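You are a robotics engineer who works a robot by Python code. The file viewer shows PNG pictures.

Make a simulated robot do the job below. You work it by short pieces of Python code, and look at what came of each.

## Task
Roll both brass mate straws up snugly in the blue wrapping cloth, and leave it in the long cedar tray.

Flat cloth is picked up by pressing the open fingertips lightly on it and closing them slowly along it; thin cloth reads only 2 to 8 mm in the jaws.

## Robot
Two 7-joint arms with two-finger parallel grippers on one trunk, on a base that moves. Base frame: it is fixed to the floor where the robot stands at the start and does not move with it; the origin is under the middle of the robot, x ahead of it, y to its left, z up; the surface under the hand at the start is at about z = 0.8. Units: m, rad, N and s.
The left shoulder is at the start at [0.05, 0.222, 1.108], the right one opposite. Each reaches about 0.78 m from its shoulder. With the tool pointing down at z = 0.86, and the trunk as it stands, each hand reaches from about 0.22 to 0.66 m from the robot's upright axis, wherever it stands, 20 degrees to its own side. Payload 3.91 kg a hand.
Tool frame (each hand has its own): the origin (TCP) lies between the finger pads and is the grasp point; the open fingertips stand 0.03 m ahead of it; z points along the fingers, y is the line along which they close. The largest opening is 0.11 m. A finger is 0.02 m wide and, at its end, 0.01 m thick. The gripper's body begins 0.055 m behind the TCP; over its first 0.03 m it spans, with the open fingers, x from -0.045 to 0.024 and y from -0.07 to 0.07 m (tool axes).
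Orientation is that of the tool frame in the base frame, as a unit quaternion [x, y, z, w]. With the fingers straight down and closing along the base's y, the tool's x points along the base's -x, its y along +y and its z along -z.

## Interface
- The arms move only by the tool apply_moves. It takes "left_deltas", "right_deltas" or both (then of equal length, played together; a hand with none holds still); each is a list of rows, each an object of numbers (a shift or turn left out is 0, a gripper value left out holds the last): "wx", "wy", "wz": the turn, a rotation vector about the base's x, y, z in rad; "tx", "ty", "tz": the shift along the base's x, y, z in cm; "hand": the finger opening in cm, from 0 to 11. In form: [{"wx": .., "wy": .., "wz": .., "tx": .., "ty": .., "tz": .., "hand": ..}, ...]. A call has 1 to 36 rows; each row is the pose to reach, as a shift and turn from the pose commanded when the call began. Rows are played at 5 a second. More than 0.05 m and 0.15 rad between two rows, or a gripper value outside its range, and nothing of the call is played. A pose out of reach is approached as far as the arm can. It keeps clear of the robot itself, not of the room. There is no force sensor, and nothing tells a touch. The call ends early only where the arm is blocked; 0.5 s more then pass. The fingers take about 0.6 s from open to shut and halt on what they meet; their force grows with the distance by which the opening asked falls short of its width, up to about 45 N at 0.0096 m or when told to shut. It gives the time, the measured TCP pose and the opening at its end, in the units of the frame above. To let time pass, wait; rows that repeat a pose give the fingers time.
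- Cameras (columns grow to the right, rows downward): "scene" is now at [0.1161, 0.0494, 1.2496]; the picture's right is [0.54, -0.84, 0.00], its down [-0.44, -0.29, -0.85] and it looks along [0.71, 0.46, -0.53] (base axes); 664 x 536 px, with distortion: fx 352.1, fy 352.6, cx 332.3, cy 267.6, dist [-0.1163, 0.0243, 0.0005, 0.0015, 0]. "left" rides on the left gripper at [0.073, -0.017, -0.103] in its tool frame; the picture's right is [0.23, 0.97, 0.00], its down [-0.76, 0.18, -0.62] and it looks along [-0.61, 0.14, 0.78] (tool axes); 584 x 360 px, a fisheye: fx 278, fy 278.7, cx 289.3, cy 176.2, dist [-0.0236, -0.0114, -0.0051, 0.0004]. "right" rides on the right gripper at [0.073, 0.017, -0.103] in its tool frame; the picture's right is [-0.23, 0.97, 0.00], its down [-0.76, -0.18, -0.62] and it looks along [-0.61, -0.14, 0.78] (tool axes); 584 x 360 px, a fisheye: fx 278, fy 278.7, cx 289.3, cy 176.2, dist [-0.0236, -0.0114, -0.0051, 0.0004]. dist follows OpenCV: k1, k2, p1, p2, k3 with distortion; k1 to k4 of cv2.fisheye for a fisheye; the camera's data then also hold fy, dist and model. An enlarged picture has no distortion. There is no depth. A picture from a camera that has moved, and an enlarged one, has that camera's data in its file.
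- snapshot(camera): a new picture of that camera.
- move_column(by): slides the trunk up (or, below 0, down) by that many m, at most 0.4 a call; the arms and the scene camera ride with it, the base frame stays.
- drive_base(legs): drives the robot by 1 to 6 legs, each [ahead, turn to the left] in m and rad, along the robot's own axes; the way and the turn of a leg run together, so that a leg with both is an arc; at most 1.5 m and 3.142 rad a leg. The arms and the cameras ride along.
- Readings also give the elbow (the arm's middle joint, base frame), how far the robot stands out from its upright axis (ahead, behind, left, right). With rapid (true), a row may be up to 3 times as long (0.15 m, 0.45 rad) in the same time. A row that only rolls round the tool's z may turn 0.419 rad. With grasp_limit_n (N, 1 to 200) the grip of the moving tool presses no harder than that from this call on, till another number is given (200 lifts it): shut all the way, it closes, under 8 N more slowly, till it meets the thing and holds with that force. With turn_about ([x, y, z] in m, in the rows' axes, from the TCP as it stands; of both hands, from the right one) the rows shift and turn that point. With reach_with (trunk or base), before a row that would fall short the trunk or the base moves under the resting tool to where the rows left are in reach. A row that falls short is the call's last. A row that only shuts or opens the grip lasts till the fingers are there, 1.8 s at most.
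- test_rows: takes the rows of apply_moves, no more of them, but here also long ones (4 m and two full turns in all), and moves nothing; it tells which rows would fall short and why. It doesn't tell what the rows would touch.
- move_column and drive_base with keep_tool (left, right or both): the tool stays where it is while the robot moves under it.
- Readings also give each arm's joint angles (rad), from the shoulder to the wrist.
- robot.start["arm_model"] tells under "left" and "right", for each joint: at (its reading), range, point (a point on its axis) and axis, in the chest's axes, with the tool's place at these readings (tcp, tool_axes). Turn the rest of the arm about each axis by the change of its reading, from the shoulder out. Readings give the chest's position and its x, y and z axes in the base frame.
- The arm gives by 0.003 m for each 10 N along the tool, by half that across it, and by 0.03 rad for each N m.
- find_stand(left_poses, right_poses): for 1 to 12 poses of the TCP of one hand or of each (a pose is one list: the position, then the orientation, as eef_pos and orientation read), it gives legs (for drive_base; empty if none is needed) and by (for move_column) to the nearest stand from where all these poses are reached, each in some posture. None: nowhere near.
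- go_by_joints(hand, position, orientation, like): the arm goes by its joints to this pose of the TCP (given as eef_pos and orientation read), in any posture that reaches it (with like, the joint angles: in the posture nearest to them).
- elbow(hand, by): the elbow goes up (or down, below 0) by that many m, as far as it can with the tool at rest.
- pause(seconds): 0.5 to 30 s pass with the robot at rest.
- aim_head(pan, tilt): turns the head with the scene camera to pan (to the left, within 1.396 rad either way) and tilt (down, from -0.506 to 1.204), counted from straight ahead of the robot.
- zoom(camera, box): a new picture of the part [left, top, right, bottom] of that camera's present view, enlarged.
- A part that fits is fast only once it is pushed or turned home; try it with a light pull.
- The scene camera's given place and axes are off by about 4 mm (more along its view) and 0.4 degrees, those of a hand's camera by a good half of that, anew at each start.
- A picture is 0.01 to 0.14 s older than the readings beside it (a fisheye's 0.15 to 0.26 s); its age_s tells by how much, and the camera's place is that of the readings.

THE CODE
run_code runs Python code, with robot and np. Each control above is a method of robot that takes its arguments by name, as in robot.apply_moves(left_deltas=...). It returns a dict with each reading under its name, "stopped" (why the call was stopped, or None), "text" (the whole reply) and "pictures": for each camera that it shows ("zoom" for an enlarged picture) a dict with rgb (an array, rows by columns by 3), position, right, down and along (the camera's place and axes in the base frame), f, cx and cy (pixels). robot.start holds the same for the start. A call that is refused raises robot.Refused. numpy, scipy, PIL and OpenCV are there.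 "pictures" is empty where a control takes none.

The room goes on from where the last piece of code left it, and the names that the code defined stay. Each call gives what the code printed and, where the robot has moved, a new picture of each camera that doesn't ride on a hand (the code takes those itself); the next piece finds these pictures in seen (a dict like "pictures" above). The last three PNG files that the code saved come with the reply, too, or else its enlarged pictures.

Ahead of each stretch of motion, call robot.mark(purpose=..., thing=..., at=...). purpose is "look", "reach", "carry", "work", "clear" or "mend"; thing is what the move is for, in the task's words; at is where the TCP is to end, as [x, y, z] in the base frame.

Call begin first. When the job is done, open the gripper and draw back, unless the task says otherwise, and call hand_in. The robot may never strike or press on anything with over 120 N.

Request:
begin()

```text
The code runs in /workdir/runs/start0.
t: 0.0
left_eef_pos: [0.2665, 0.3042, 1.0637]
left_orientation: [-0.001, 1.0, 0.0, 0.001]
left_opening: 0.1098
left_joint angles: [0.134, 1.953, 0.319, 2.309, -0.983, 1.628, -2.347]
left_elbow: [0.0534, 0.4985, 1.2252]
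right_eef_pos: [0.3817, -0.3314, 1.0451]
right_orientation: [0.001, 1.0, 0.0, 0.0]
right_opening: 0.1102
right_joint angles: [1.796, 1.227, -1.401, 1.908, -1.365, 1.902, -2.419]
right_elbow: [0.1653, -0.4978, 1.1388]
trunk travel left (down, up): [-0.35, 0.132]
robot x, y, heading: [-0.0007, 0.0006, 0.002]
stands out: [0.43, 0.293, 0.569, 0.56]
chest position: [-0.0008, -0.0006, 1.1075]
chest axes: [[1.0, 0.0, 0.0], [0.0, 1.0, 0.0], [0.0, 0.0, 1.0]]
head pan, tilt: [0.576, 0.555]
at 0 s; pictures: scene
```

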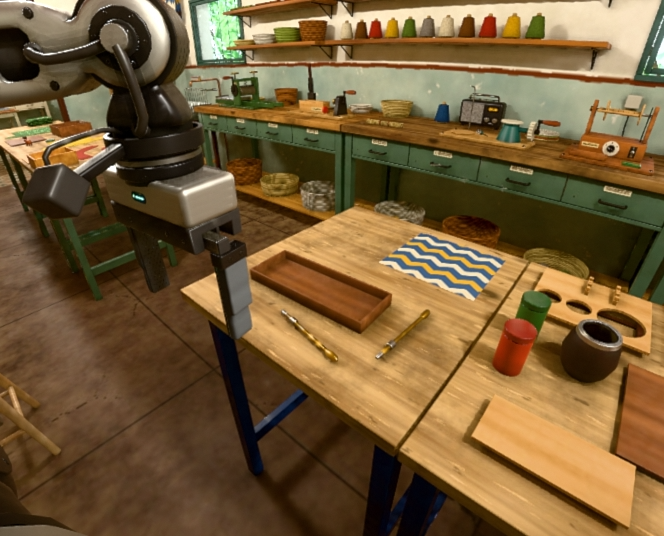

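```python
print(robot.start.keys())
for k,v in robot.start.items():
    if k!='pictures': print(k, v)
p=robot.start['pictures']['scene']
print({k:v for k,v in p.items() if k!='rgb'})
z1=robot.zoom(camera='scene',box=[230,220,450,380])
z2=robot.zoom(camera='scene',box=[360,210,520,330])
```

```text
dict_keys(['stopped', 'text', 't', 'left_eef_pos', 'left_orientation', 'left_opening', 'left_joint angles', 'left_elbow', 'right_eef_pos', 'right_orientation', 'right_opening', 'right_joint angles', 'right_elbow', 'trunk travel left (down, up)', 'robot x, y, heading', 'stands out', 'chest position', 'chest axes', 'head pan, tilt', 'pictures', 'arm_model'])
stopped None
text t: 0.0
left_eef_pos: [0.2665, 0.3042, 1.0637]
left_orientation: [-0.001, 1.0, 0.0, 0.001]
left_opening: 0.1098
left_joint angles: [0.134, 1.953, 0.319, 2.309, -0.983, 1.628, -2.347]
left_elbow: [0.0534, 0.4985, 1.2252]
right_eef_pos: [0.3817, -0.3314, 1.0451]
right_orientation: [0.001, 1.0, 0.0, 0.0]
right_opening: 0.1102
right_joint angles: [1.796, 1.227, -1.401, 1.908, -1.365, 1.902, -2.419]
right_elbow: [0.1653, -0.4978, 1.1388]
trunk travel left (down, up): [-0.35, 0.132]
robot x, y, heading: [-0.0007, 0.0006, 0.002]
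stands out: [0.43, 0.293, 0.569, 0.56]
chest position: [-0.0008, -0.0006, 1.1075]
chest axes: [[1.0, 0.0, 0.0], [0.0, 1.0, 0.0], [0.0, 0.0, 1.0]]
head pan, tilt: [0.576, 0.555]
t 0.0
left_eef_pos [0.2665, 0.3042, 1.0637]
left_orientation [-0.001, 1.0, 0.0, 0.001]
left_opening 0.1098
left_joint angles [0.134, 1.953, 0.319, 2.309, -0.983, 1.628, -2.347]
left_elbow [0.0534, 0.4985, 1.2252]
right_eef_pos [0.3817, -0.3314, 1.0451]
right_orientation [0.001, 1.0, 0.0, 0.0]
right_opening 0.1102
right_joint angles [1.796, 1.227, -1.401, 1.908, -1.365, 1.902, -2.419]
right_elbow [0.1653, -0.4978, 1.1388]
trunk travel left (down, up) [-0.35, 0.132]
robot x, y, heading [-0.0007, 0.0006, 0.002]
stands out [0.43, 0.293, 0.569, 0.56]
chest position [-0.0008, -0.0006, 1.1075]
chest axes [[1.0, 0.0, 0.0], [0.0, 1.0, 0.0], [0.0, 0.0, 1.0]]
head pan, tilt [0.576, 0.555]
arm_model {'left': {'at': [0.13369, 1.95372, 0.32009, 2.30959, -0.98297, 1.62874, -2.34799], 'range': [[-1.15192, 2.96706], [-0.40143, 2.56563], [-2.56563, 2.56563], [0.03491, 2.51327], [-2.86234, 2.86234], [-2.00713, 2.00713], [-3.00197, 3.00197]], 'point': [[0.05, 0.1578, 0.0], [0.05, 0.2222, 0.0], [0.0456, 0.3051, 0.0331], [0.0532, 0.4959, 0.1185], [0.1292, 0.4425, 0.1349], [0.2663, 0.3031, 0.1463], [0.2663, 0.3031, 0.0913]], 'axis': [[0.0, -1.0, 0.0], [0.9911, 0.0, 0.1333], [0.0498, -0.9276, -0.3703], [0.4291, 0.3547, -0.8307], [-0.7002, 0.7116, -0.058], [0.7128, 0.7014, 0.0001], [-0.0001, 0.0, 1.0]], 'slides': [False, False, False, False, False, False, False], 'tcp': [0.2663, 0.3031, -0.0437], 'tool_axes': [[-1.0, -0.0001, -0.0001], [-0.0001, 1.0, 0.0], [0.0001, 0.0, -1.0]]}, 'right': {'at': [1.79647, 1.22732, -1.4022, 1.90712, -1.36485, 1.90241, -2.41938], 'range': [[-1.15192, 2.96706], [-0.40143, 2.56563], [-2.56563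, 2.56563], [0.03491, 2.51327], [-2.86234, 2.86234], [-2.00713, 2.00713], [-3.00197, 3.00197]], 'point': [[0.05, -0.1578, 0.0], [0.05, -0.2222, 0.0], [0.0793, -0.3063, 0.0067], [0.165, -0.4958, 0.0298], [0.2424, -0.4539, 0.0637], [0.3815, -0.3316, 0.1275], [0.3815, -0.3317, 0.0725]], 'axis': [[0.0, -1.0, 0.0], [0.2237, 0.0, -0.9747], [0.3283, -0.9416, 0.0753], [-0.3745, -0.0565, 0.9255], [0.7103, 0.6241, 0.3255], [-0.66, 0.7512, -0.0002], [0.0001, -0.0002, -1.0]], 'slides': [False, False, False, False, False, False, False], 'tcp': [0.3815, -0.3317, -0.0625], 'tool_axes': [[-1.0, 0.0014, -0.0001], [0.0014, 1.0, -0.0002], [0.0001, -0.0002, -1.0]]}}
{'position': array([0.1161, 0.0494, 1.2496]), 'right': array([ 0.5449, -0.8385,  0.    ]), 'down': array([-0.4424, -0.2875, -0.8495]), 'along': array([ 0.7123,  0.4629, -0.5276]), 'f': 352.1, 'cx': 332.3, 'cy': 267.6, 'fy': 352.6, 'dist': array([-0.1163,  0.0243,  0.0005,  0.0015,  0.    ]), 'model': 'radial', 'age_s': 0.037}
at 0 s; pictures: 002_zoom.png, 003_zoom.png
```

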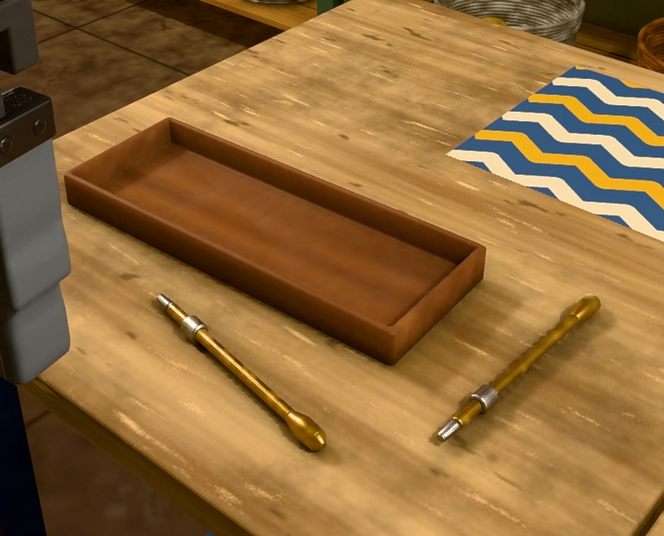

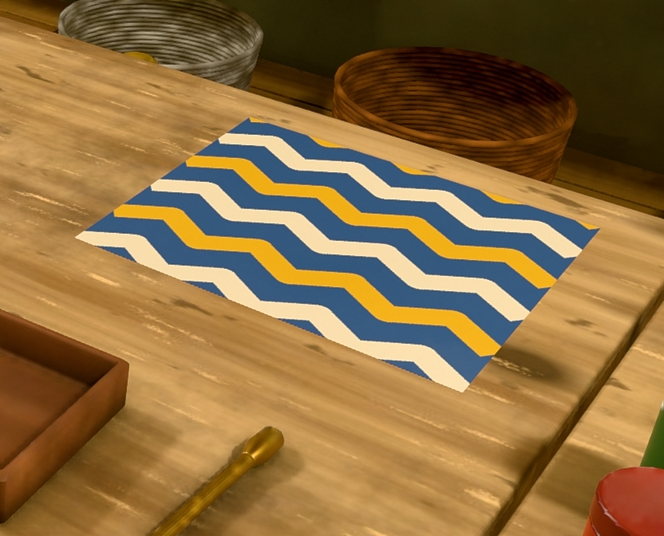

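```python
import cv2
from PIL import Image
from scipy.spatial.transform import Rotation as Rot
np.set_printoptions(precision=4,suppress=True)
def ray(p,u,v):
    K=np.array([[p['f'],0,p['cx']],[0,p.get('fy',p['f']),p['cy']],[0,0,1.]])
    pt=np.array([[[u,v]]],float)
    d=p.get('dist')
    if d is None or len(d)==0: x,y=(u-p['cx'])/p['f'],(v-p['cy'])/p.get('fy',p['f'])
    elif p.get('model')=='radial': x,y=cv2.undistortPointsIter(pt,K,np.array(d,float),None,None,(3,100,1e-10))[0,0]
    else: x,y=cv2.fisheye.undistortPoints(pt,K,np.array(d,float))[0,0]
    r=np.array(p['right'])*x+np.array(p['down'])*y+np.array(p['along'])
    return r/np.linalg.norm(r)
def bp(p,u,v,z=0.8):
    r=ray(p,u,v); o=np.array(p['position']); return o+r*(z-o[2])/r[2]
def proj(p,P):
    P=np.atleast_2d(np.array(P,float))-p['position']
    c=np.stack([P@p['right'],P@p['down'],P@p['along']],1)
    K=np.array([[p['f'],0,p['cx']],[0,p.get('fy',p['f']),p['cy']],[0,0,1.]])
    d=p.get('dist')
    if d is None or len(d)==0: return np.stack([c[:,0]/c[:,2]*K[0,0]+K[0,2],c[:,1]/c[:,2]*K[1,1]+K[1,2]],1)
    if p.get('model')=='radial': return cv2.projectPoints(c,np.zeros(3),np.zeros(3),K,np.array(d,float))[0][:,0]
    return cv2.fisheye.projectPoints(c[:,None,:],np.zeros(3),np.zeros(3),K,np.array(d,float))[0][:,0]
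def tri(obs):
    A=np.zeros((3,3));b=np.zeros(3)
    for p,u,v in obs:
        r=ray(p,u,v);M=np.eye(3)-np.outer(r,r);A+=M;b+=M@p['position']
    X=np.linalg.solve(A,b)
    return X,[float(np.linalg.norm(np.cross(X-p['position'],ray(p,u,v)))) for p,u,v in obs]
Z1=z1['pictures']['zoom'];Z2=z2['pictures']['zoom']
print({k:v for k,v in Z1.items() if k!='rgb'})
for n,(u,v) in dict(c1=(76,237),c2=(249,118),c3=(600,229),c4=(465,391)).items(): print(n,bp(Z2,u,v))
for n,(u,v,z) in dict(s1tip=(160,297,.805),s1bowl=(320,447,.805),s2tip=(441,436,.805),s2bowl=(597,300,.805),t_bot_near=(393,365,.8),t_bot_l=(68,203,.8),t_bot_r=(483,280,.8),t1=(65,175,.825),t2=(169,118,.825),t3=(486,247,.825),t4=(392,331,.825)).items(): print(n,bp(Z1,u,v,z))
S0=robot.start['pictures']['scene']
for u,v in [(181,290),(397,447),(357,206),(528,262)]: print(bp(S0,u,v))
robot.mark(purpose='look',thing='the trays on the table',at=[0.2665,0.3042,1.0637])
r=robot.aim_head(pan=0.0,tilt=0.7)
print(r['text'])
```

```text
{'position': array([0.1161, 0.0494, 1.2496]), 'right': array([ 0.5449, -0.8385,  0.    ]), 'down': array([-0.4424, -0.2875, -0.8495]), 'along': array([ 0.7123,  0.4629, -0.5276]), 'f': 1038.2, 'cx': 308.8, 'cy': 169.8, 'age_s': 0.037}
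c1 [0.8074 0.3602 0.8   ]
c2 [1.0262 0.3305 0.8   ]
c3 [0.9956 0.0886 0.8   ]
c4 [0.7772 0.1174 0.8   ]
s1tip [0.5243 0.435  0.805 ]
s1bowl [0.4697 0.2716 0.805 ]
s2tip [0.5147 0.2178 0.805 ]
s2bowl [0.6827 0.1855 0.805 ]
t_bot_near [0.5565 0.2724 0.8   ]
t_bot_l [0.5795 0.5747 0.8   ]
t_bot_r [0.6669 0.2617 0.8   ]
t1 [0.5808 0.575  0.825 ]
t2 [0.6945 0.5658 0.825 ]
t3 [0.6712 0.2639 0.825 ]
t4 [0.5586 0.2754 0.825 ]
[0.4584 0.6769 0.8   ]
[0.3851 0.1199 0.8   ]
[1.0998 0.589  0.8   ]
[1.0205 0.0368 0.8   ]
t: 1.4
left_eef_pos: [0.2665, 0.3042, 1.0637]
left_orientation: [-0.001, 1.0, 0.0, 0.001]
left_opening: 0.1098
left_joint angles: [0.134, 1.953, 0.319, 2.309, -0.983, 1.628, -2.347]
left_elbow: [0.0534, 0.4985, 1.2252]
right_eef_pos: [0.3817, -0.3314, 1.0451]
right_orientation: [0.001, 1.0, 0.0, 0.0]
right_opening: 0.1102
right_joint angles: [1.796, 1.227, -1.401, 1.908, -1.365, 1.902, -2.419]
right_elbow: [0.1653, -0.4978, 1.1388]
trunk travel left (down, up): [-0.35, 0.132]
robot x, y, heading: [-0.0007, 0.0006, 0.002]
stands out: [0.43, 0.293, 0.569, 0.56]
chest position: [-0.0008, -0.0006, 1.1075]
chest axes: [[1.0, 0.0, 0.0], [0.0, 1.0, 0.0], [0.0, 0.0, 1.0]]
head pan, tilt: [0.0, 0.7]
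at 1 s; pictures: scene
```

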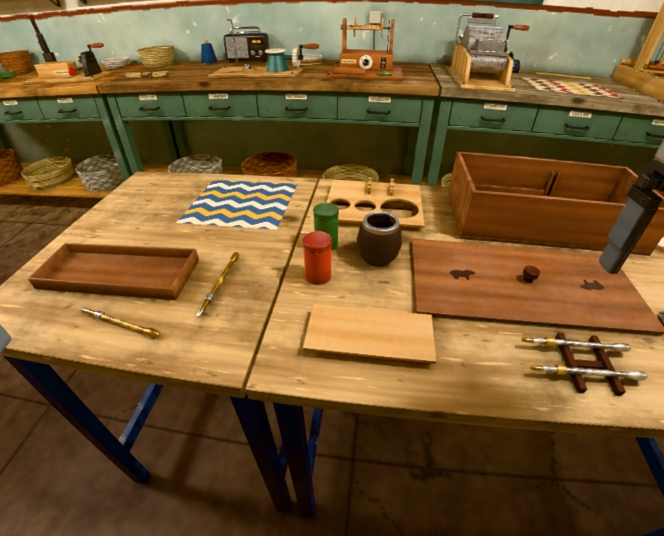

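```python
S1=seen['scene']
print({k:v for k,v in S1.items() if k!='rgb'})
L0=robot.snapshot(camera='left')['pictures']['left']
R0=robot.snapshot(camera='right')['pictures']['right']
print({k:v for k,v in L0.items() if k!='rgb'})
def save(p,name,scale=1):
    im=Image.fromarray(np.asarray(p['rgb'] if isinstance(p,dict) else p).astype(np.uint8))
    if scale!=1: im=im.resize((int(im.width*scale),int(im.height*scale)),Image.LANCZOS)
    im.save(name)
save(L0,'L0.png',2);save(R0,'R0.png',2)
Z3=robot.zoom(camera='scene',box=[500,300,664,420])['pictures']['zoom']
save(Z3,'Z3.png')
```

```text
{'position': array([0.1259, 0.    , 1.2368]), 'right': array([ 0.0005, -1.    ,  0.    ]), 'down': array([-0.6441, -0.0003, -0.765 ]), 'along': array([ 0.765 ,  0.0004, -0.6441]), 'f': 352.1, 'cx': 332.3, 'cy': 267.6, 'fy': 352.6, 'dist': array([-0.1163,  0.0243,  0.0005,  0.0015,  0.    ]), 'model': 'radial', 'age_s': 0.049}
{'position': array([0.1926, 0.2852, 1.1686]), 'right': array([-0.2276,  0.9737,  0.0002]), 'down': array([0.7617, 0.1779, 0.623 ]), 'along': array([ 0.6066,  0.142 , -0.7823]), 'f': 278.0, 'cx': 289.3, 'cy': 176.2, 'fy': 278.7, 'dist': array([-0.0236, -0.0114, -0.0051,  0.0004]), 'model': 'fisheye', 'age_s': 0.179}
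at 1 s; pictures: L0.png, R0.png, Z3.png
```

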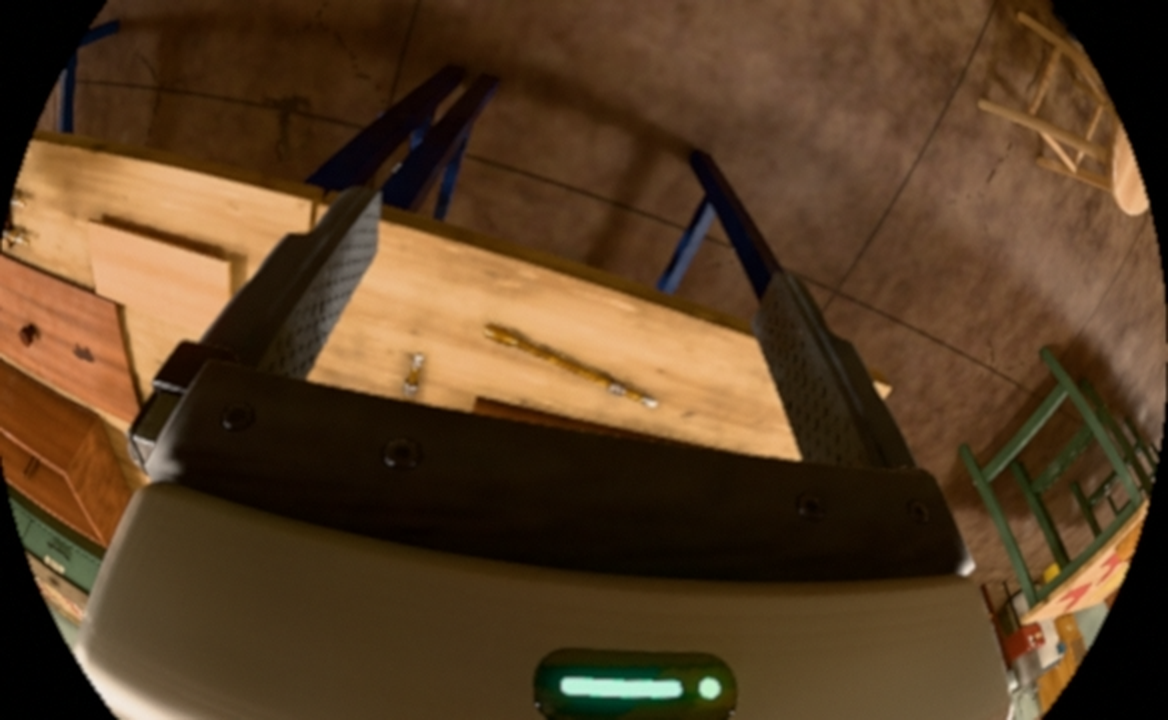

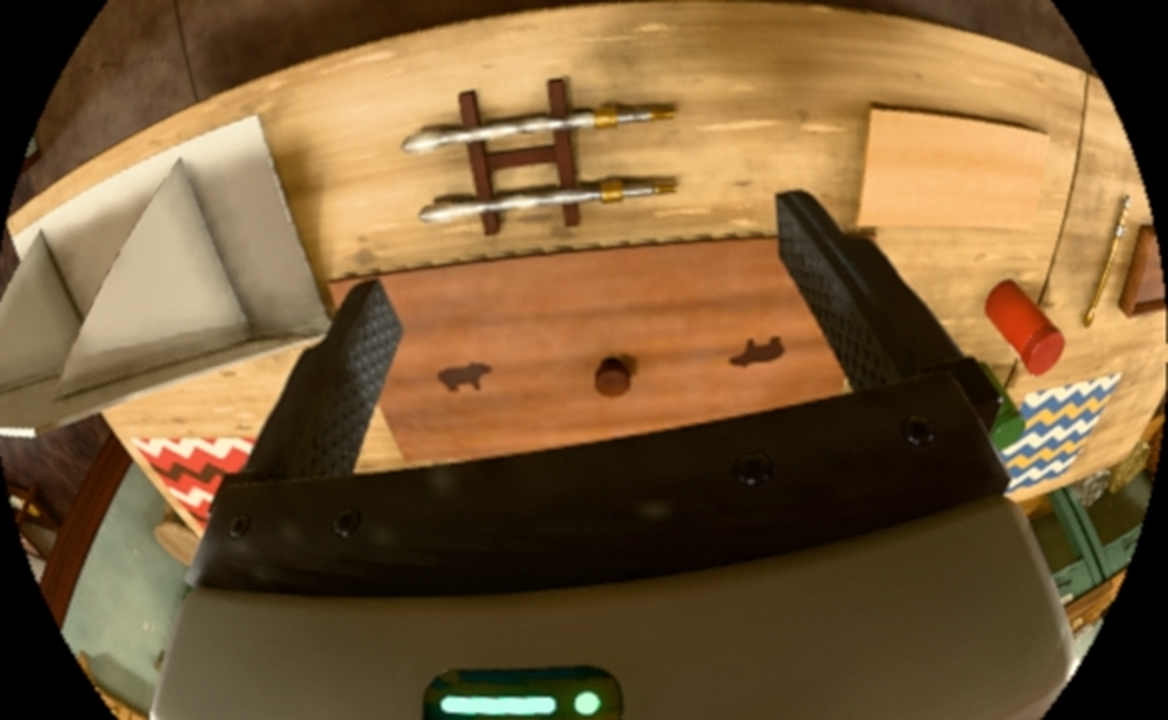

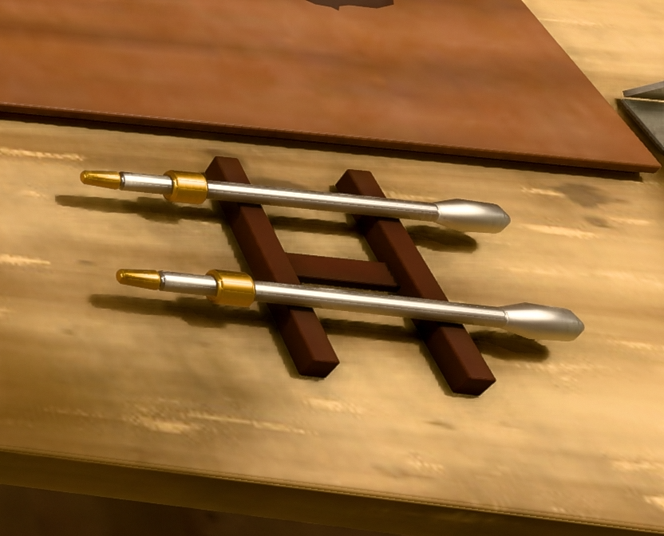

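```python
Z4=robot.zoom(camera='scene',box=[70,280,180,360])['pictures']['zoom']
Z5=robot.zoom(camera='scene',box=[160,235,270,330])['pictures']['zoom']
Z6=robot.zoom(camera='left',box=[190,140,350,230])['pictures']['zoom']
save(Z4,'a.png',1.5);save(Z5,'b.png',1.5);save(Z6,'c.png',1.5)
print(Z4['rgb'].shape,Z5['rgb'].shape,Z6['rgb'].shape)
```

```text
(536, 664, 3) (536, 664, 3) (584, 584, 3)
at 1 s; pictures: a.png, b.png, c.png
```

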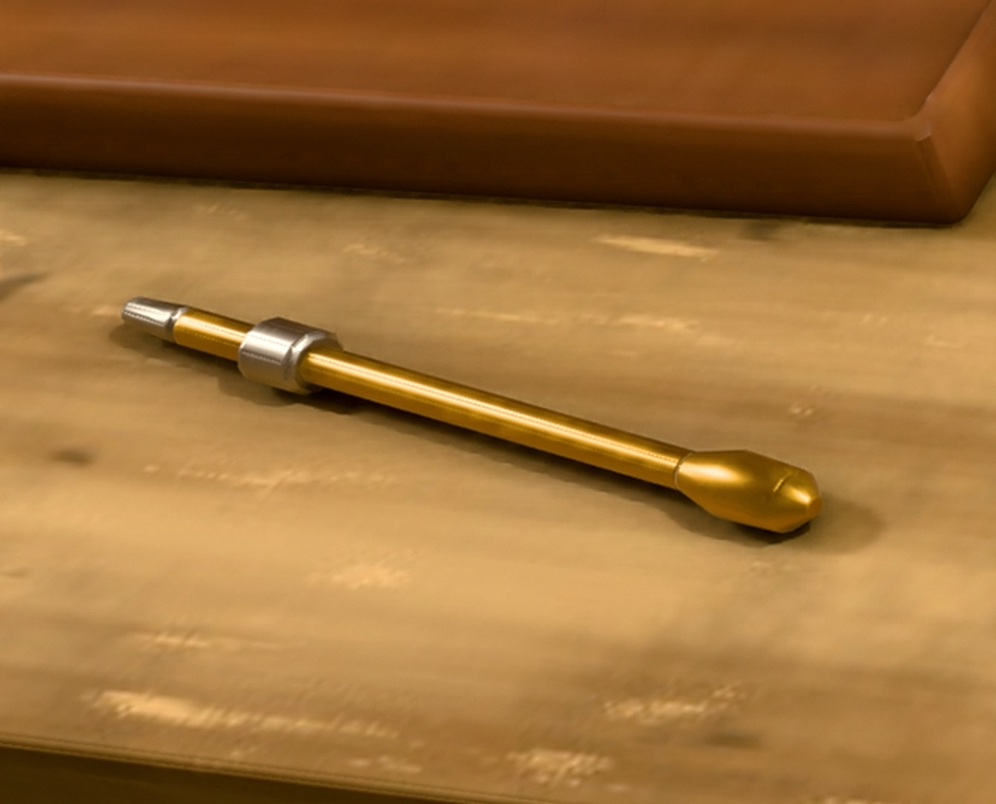

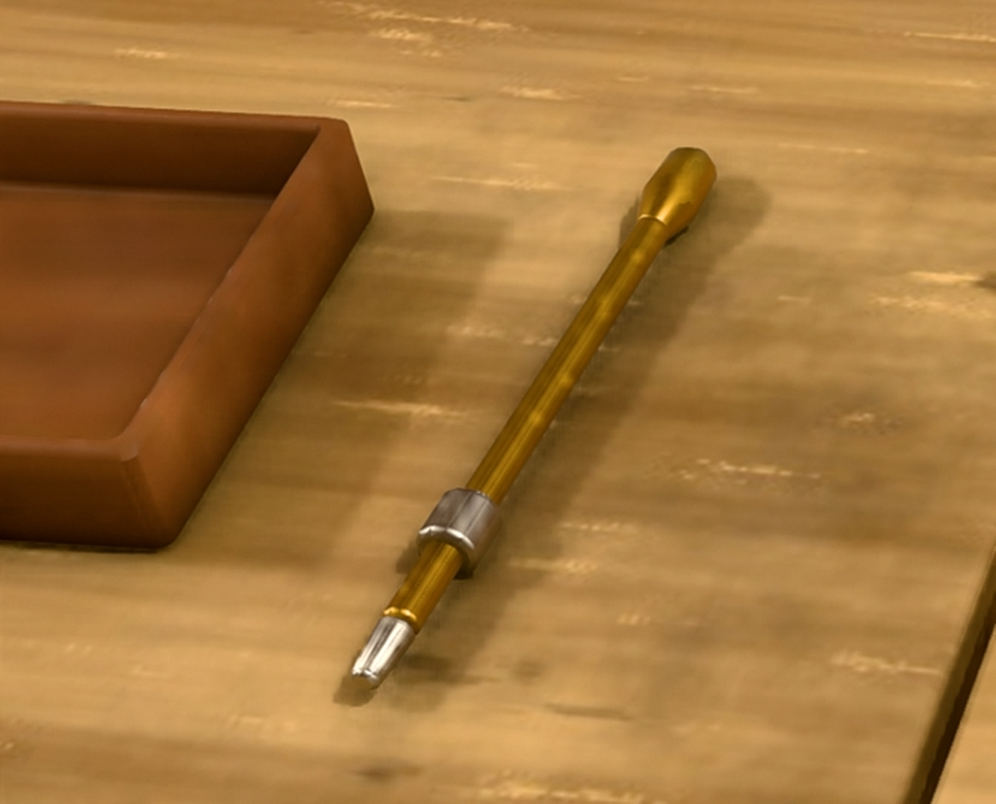

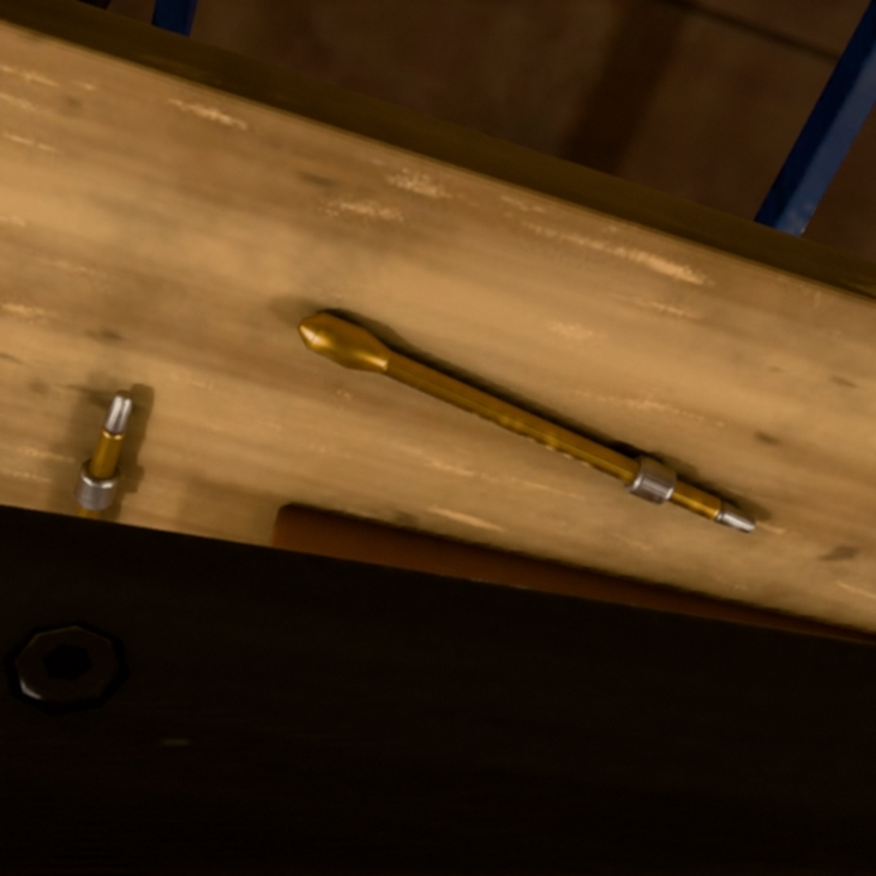

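```python
s=1/1.5
print('s1 tip',tri([(Z4,124*s,311*s),(Z6,754*s,527*s),(Z1,158,296)]))
print('s1 bowl end',tri([(Z4,818*s,507*s),(Z6,300*s,328*s),(Z1,323,446)]))
print('s1 collar',tri([(Z4,289*s,355*s),(Z6,652*s,480*s),(Z1,194,329)]))
print('s1 neck',tri([(Z4,683*s,471*s),(Z6,387*s,362*s)]))
print('s2 tip',tri([(Z5,364*s,679*s),(Z6,123*s,394*s),(Z1,440,436)]))
print('s2 collar',tri([(Z5,461*s,530*s),(Z6,98*s,487*s),(Z1,484,398)]))
print('tray corner',tri([(Z4,955*s,224*s),(Z6,287*s,504*s),(Z1,393,365),(Z5,168*s,548*s)]))
Z7=robot.zoom(camera='scene',box=[165,160,315,250])['pictures']['zoom']
Z8=robot.zoom(camera='scene',box=[20,220,210,320])['pictures']['zoom']
Z9=robot.zoom(camera='right',box=[480,90,584,260])['pictures']['zoom']
save(Z7,'a.png',1.5);save(Z8,'b.png',1.5);save(Z9,'c.png',1.5)
```

```text
s1 tip (array([0.5139, 0.4308, 0.8143]), [0.0022848806039887843, 0.0029024559401163, 0.002847604792824242])
s1 bowl end (array([0.4663, 0.27  , 0.8107]), [0.0019943606324692364, 0.0014520488651470571, 0.002208470447963087])
s1 collar (array([0.503 , 0.3917, 0.8123]), [0.002619419641851187, 0.003049538287116419, 0.0027223526607455806])
s1 neck (array([0.47  , 0.2983, 0.8156]), [0.0018755776936707862, 0.0018755776936708688])
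s2 tip (array([0.507 , 0.2182, 0.8108]), [0.00229818378113957, 0.0030243065365104372, 0.002842786433587842])
s2 collar (array([0.5514, 0.2115, 0.808 ]), [0.002408664353210547, 0.0023283369982222517, 0.0029662608750393163])
tray corner (array([0.55  , 0.2741, 0.8041]), [0.002271998075243888, 0.003527964601314787, 0.004549257133054582, 0.0015176259483870242])
at 1 s; pictures: a.png, b.png, c.png
```

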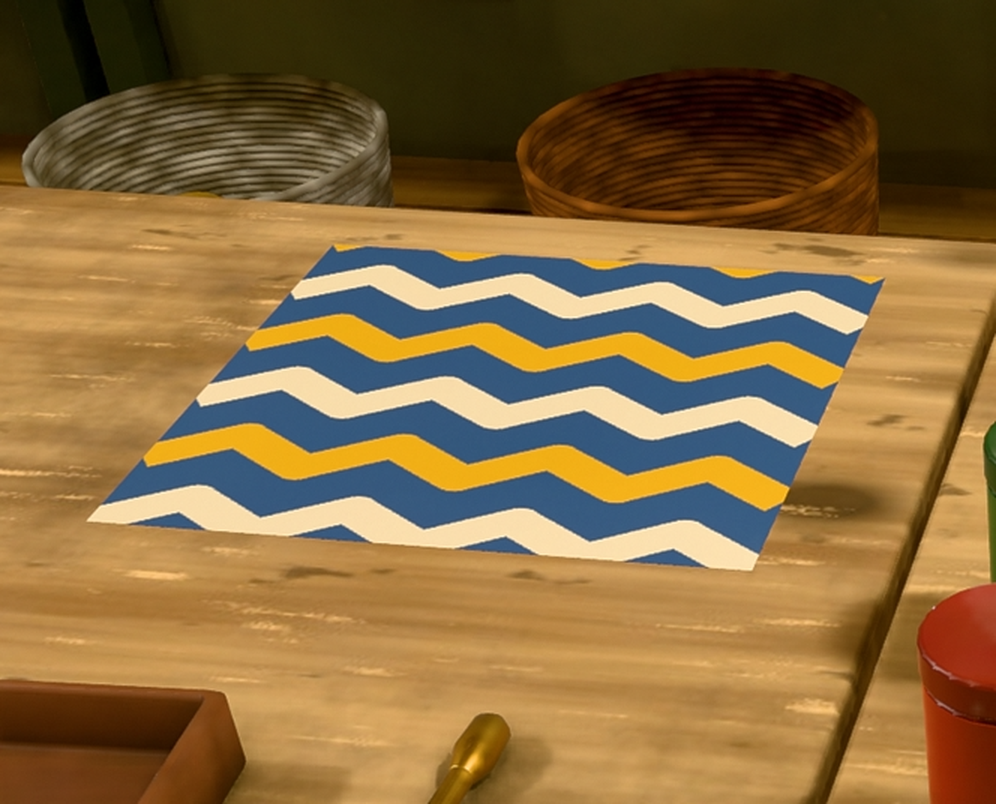

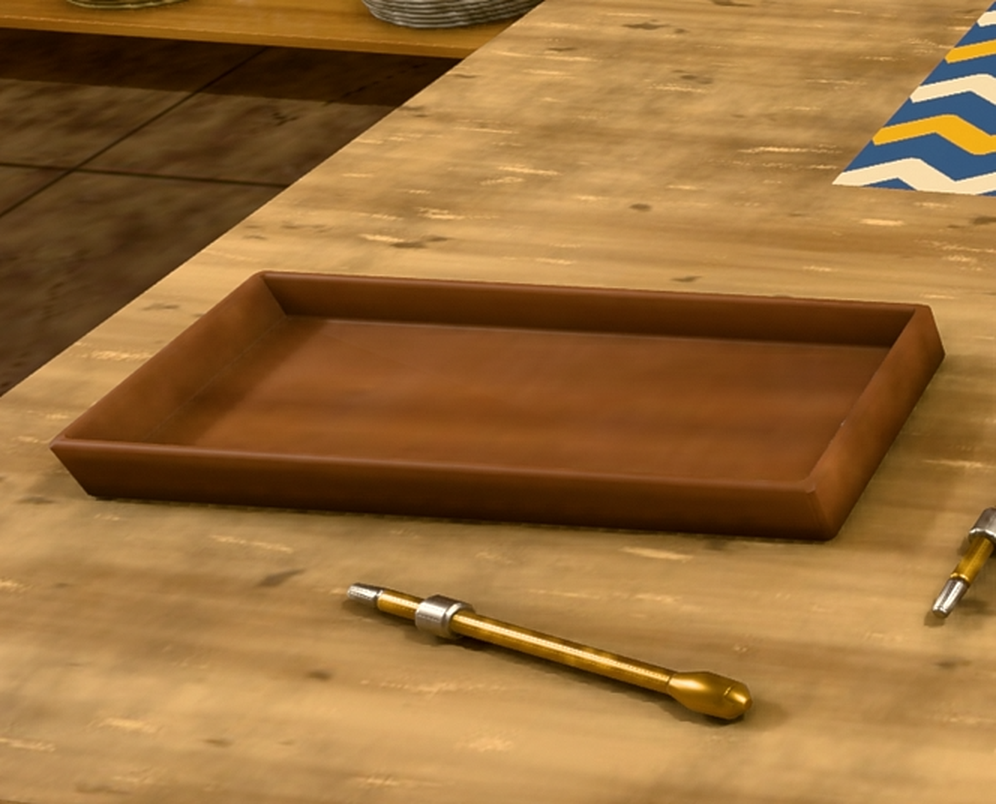

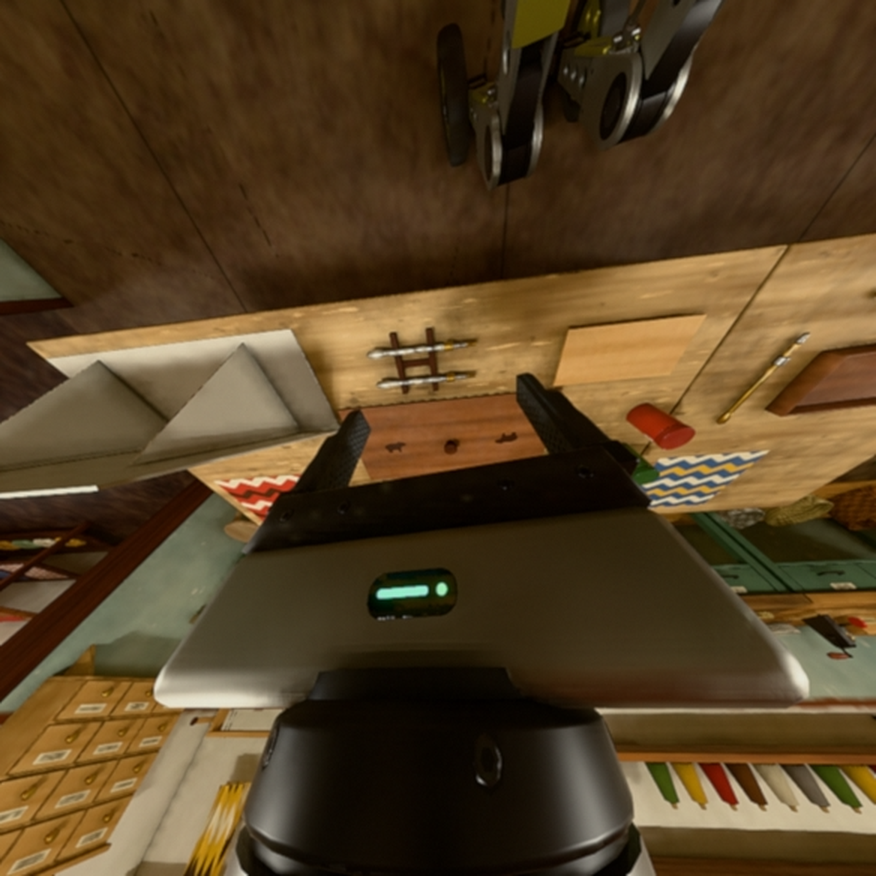

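```python
zt=0.802
C=[bp(Z7,u*s,v*s,zt) for u,v in [(86,521),(333,245),(885,279),(753,570)]]
C0=[bp(Z2,u,v,zt) for u,v in [(76,237),(249,118),(600,229),(465,391)]]
print(np.array(C));print(np.array(C0))
print([np.linalg.norm(C[i]-C[(i+1)%4]) for i in range(4)])
T=[bp(Z8,u*s,v*s,zt+.027) for u,v in [(51,443),(261,270),(930,305),(813,487)]]
print(np.array(T)); print([bp(Z8,u*s,v*s,zt) for u,v in [(92,496),(833,541),(945,355)]])
print({k:v for k,v in Z9.items() if k!='rgb'})
for u,v,z in [(457,165,0.08),(457,100,0.0),(495,190,0.15),(610,148,0.2),(790,243,.8),(27,343,.8)]: print((u,v),bp(Z9,u*s,v*s,z))
print('table',[bp(S1,u,v,zt) for u,v in [(244,388),(137,172),(319,179),(0,349)]])
print('legs',[bp(S1,u,v,0) for u,v in [(144,483),(287,513),(308,517)]],bp(S0,256,474,0))
print('floor things S0',[bp(S0,u,v,0) for u,v in [(97,299),(55,455),(38,408),(27,212),(176,265)]])
print('bench top front', [bp(S1,u,v,.9) for u,v in [(0,100),(100,93),(300,92),(437,97),(660,115)]])
Za=robot.zoom(camera='scene',box=[0,80,330,260])['pictures']['zoom']
Zb=robot.zoom(camera='left',box=[0,0,584,360])['pictures']['zoom']
save(Za,'a.png',1.5);save(Zb,'b.png',1.8);save(S0,'c.png',1.8)
```

```text
[[0.8043 0.3651 0.802 ]
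 [1.0239 0.3349 0.802 ]
 [0.9921 0.0936 0.802 ]
 [0.7732 0.1227 0.802 ]]
[[0.8044 0.3588 0.802 ]
 [1.0221 0.3293 0.802 ]
 [0.9916 0.0884 0.802 ]
 [0.7743 0.1171 0.802 ]]
[np.float64(0.22164053501534006), np.float64(0.24343211870518372), np.float64(0.22085289114566858), np.float64(0.24433574718263815)]
[[0.579  0.5781 0.829 ]
 [0.6924 0.5683 0.829 ]
 [0.6671 0.2672 0.829 ]
 [0.5547 0.2767 0.829 ]]
[array([0.5778, 0.5775, 0.802 ]), array([0.5531, 0.2767, 0.802 ]), array([0.6666, 0.2673, 0.802 ])]
{'position': array([ 0.3079, -0.3162,  1.1482]), 'right': array([ 0.2295,  0.9733, -0.0009]), 'down': array([ 0.761 , -0.179 ,  0.6236]), 'along': array([ 0.6067, -0.1438, -0.7818]), 'f': 136.1, 'cx': 291.8, 'cy': 291.8, 'age_s': 0.234}
(457, 165) [ 0.0512 -0.1923  0.08  ]
(457, 100) [-0.0913 -0.1615  0.    ]
(495, 190) [ 0.1443 -0.0914  0.15  ]
(610, 148) [0.149  0.2136 0.2   ]
(790, 243) [0.3779 0.115  0.8   ]
(27, 343) [ 0.2402 -0.9736  0.8   ]
table [array([0.3837, 0.1226, 0.802 ]), array([1.0927, 0.5945, 0.802 ]), array([1.0221, 0.0373, 0.802 ]), array([0.4352, 0.5472, 0.802 ])]
legs [array([0.4904, 0.6245, 0.    ]), array([0.4221, 0.1408, 0.    ]), array([0.4119, 0.0755, 0.    ])] [0.4941 0.6187 0.    ]
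floor things S0 [array([0.7023, 2.1674, 0.    ]), array([0.082, 1.299, 0.   ]), array([0.1318, 1.5934, 0.    ]), array([0.9999, 4.3736, 0.    ]), array([1.2374, 2.0804, 0.    ])]
bench top front [array([1.7594, 1.5804, 0.9   ]), array([1.7424, 1.0462, 0.9   ]), array([1.597 , 0.1284, 0.9   ]), array([ 1.5388, -0.3993,  0.9   ]), array([ 1.4611, -1.289 ,  0.9   ])]
at 1 s; pictures: a.png, b.png, c.png
```

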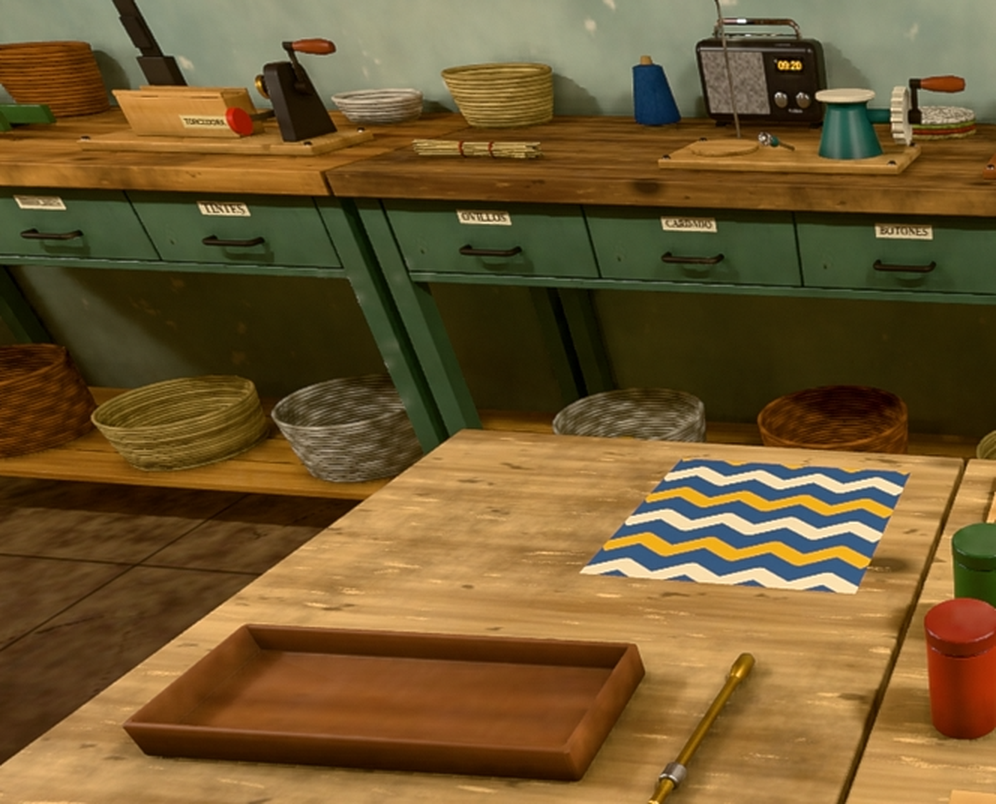

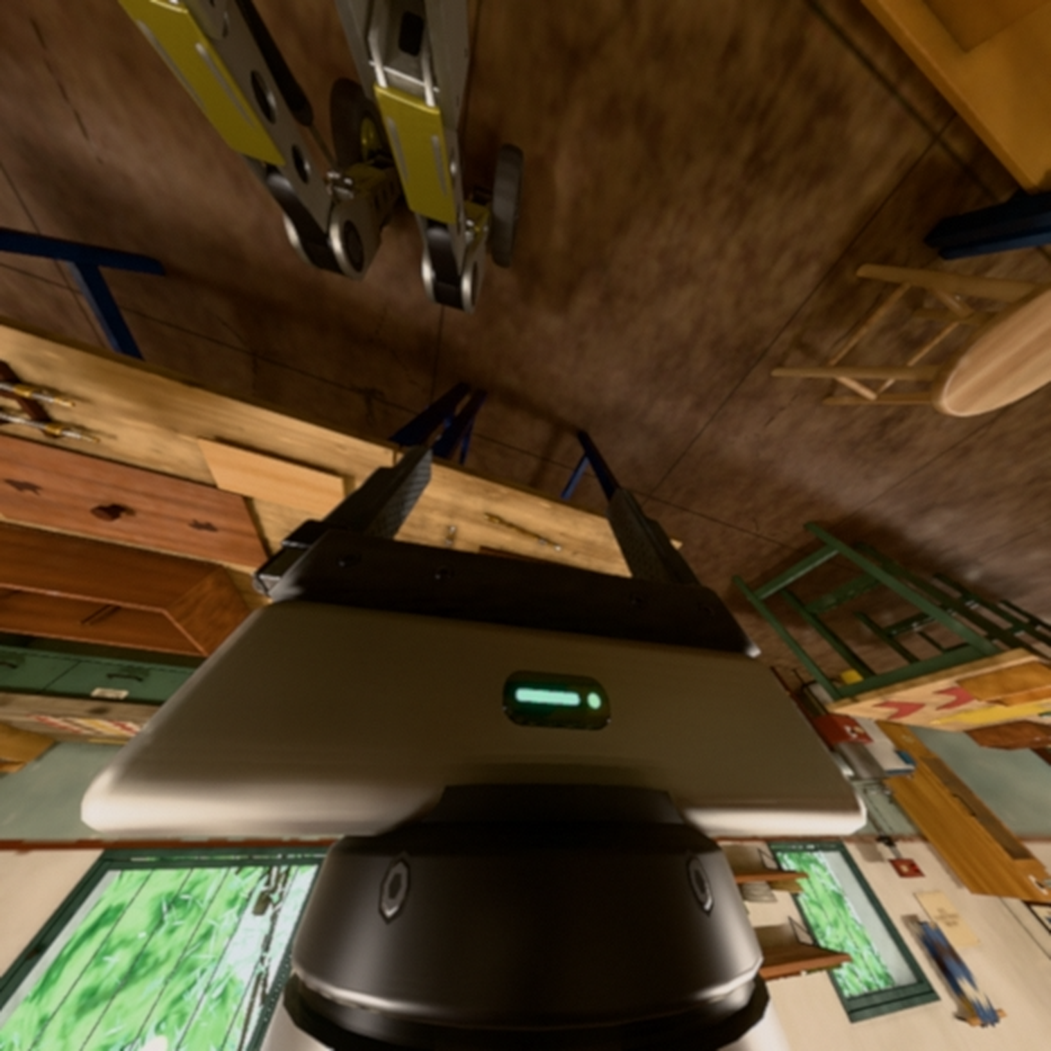

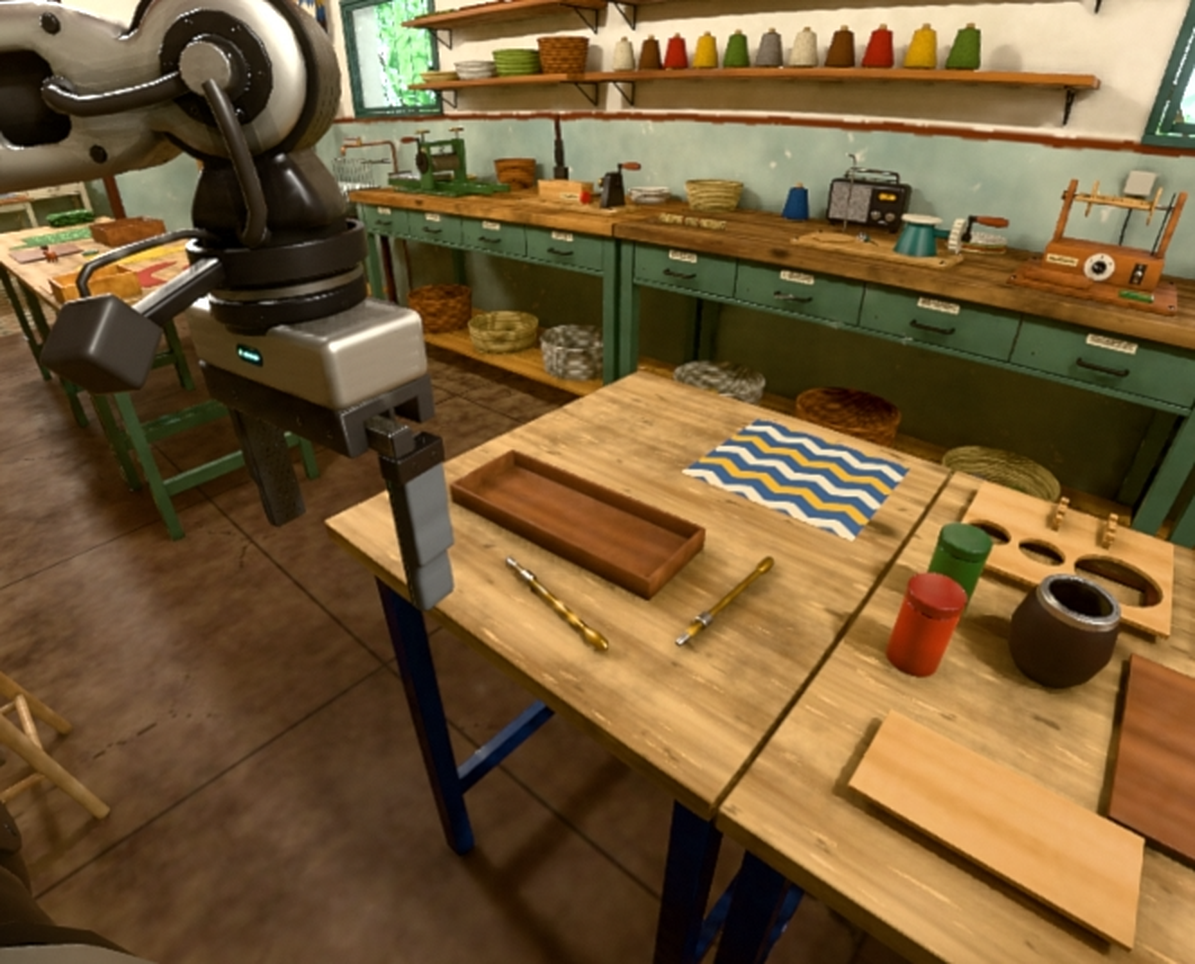

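```python
a=1/1.8
print('Lknee',tri([(Zb,447*a,308*a),(Z9,610*s,148*s)]))
print('Rknee',tri([(Zb,325*a,270*a),(Z9,505*s,187*s)]))
print('L wheel',bp(Zb,507*a,205*a,0.1),bp(Zb,500*a,265*a,0.1),bp(Zb,512*a,146*a,0.1))
print('basket',tri([(S0,318,195),(Z9,742*s,518*s),(Za,350*s,428*s)]))
print('basket2',tri([(S0,279,183),(Z9,793*s,513*s),(Za,180*s,422*s)]))
print('label',tri([(S0,376.5,141.5),(Za,483*s,217*s)]))
print('bench joint',tri([(S0,341.5,123.5),(Za,324*s,171*s)]))
print('stool feet',[bp(Zb,u*a,v*a,0) for u,v in [(773,373),(858,270),(826,400)]],'seat',bp(Zb,935*a,392*a,.6))
print('orange table',bp(Zb,1035*a,187*a,.8),bp(Zb,865*a,0,.8),bp(Zb,930*a,240*a,0))
print('green table',bp(Zb,808*a,525*a,0),bp(Zb,736*a,578*a,0))
print('shelf front', [bp(Za,u*s,v*s,.18) for u,v in [(0,478),(370,490)]])
Zc=robot.zoom(camera='right',box=[0,0,584,360])['pictures']['zoom']
im=Image.fromarray(Z9['rgb']).crop((420,290,584,420)).resize((984,780),Image.LANCZOS);im.save('a.png')
im=Image.fromarray(Zb['rgb']).crop((0,310,160,440)).resize((960,780),Image.LANCZOS);im.save('b.png')
Zd=robot.zoom(camera='scene',box=[330,40,664,220])['pictures']['zoom']
save(Zd,'c.png',1.5)
```

```text
Lknee (array([0.1894, 0.098 , 0.4087]), [0.00552673419133872, 0.005526734191338702])
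Rknee (array([ 0.193 , -0.1369,  0.4482]), [0.0008915759427461762, 0.00089157594274613])
L wheel [-0.0565  0.1761  0.1   ] [0.0601 0.1762 0.1   ] [-0.1501  0.1714  0.1   ]
basket (array([2.0828, 1.4482, 0.3703]), [0.005186314064087967, 0.012012585131439726, 0.006826717680958254])
basket2 (array([2.4322, 2.1364, 0.2318]), [0.006823079710752379, 0.0028017703834754197, 0.009493345982359644])
label (array([2.5303, 1.2292, 0.6893]), [0.0005893872702767129, 0.0005893872702774027])
bench joint (array([1.8169, 1.0967, 0.9226]), [0.0034545410709380803, 0.0034545410709379853])
stool feet [array([0.0957, 1.3008, 0.    ]), array([-0.2125,  1.3298,  0.    ]), array([0.1265, 1.6087, 0.    ])] seat [0.097  1.1344 0.6   ]
orange table [-0.0136  0.7167  0.8   ] [-0.041   0.4786  0.8   ] [-0.3162  1.4819  0.    ]
green table [0.705 2.175 0.   ] [1.2293 2.1212 0.    ]
shelf front [array([2.203 , 2.4563, 0.18  ]), array([2.1416, 1.5174, 0.18  ])]
at 1 s; pictures: a.png, b.png, c.png
```

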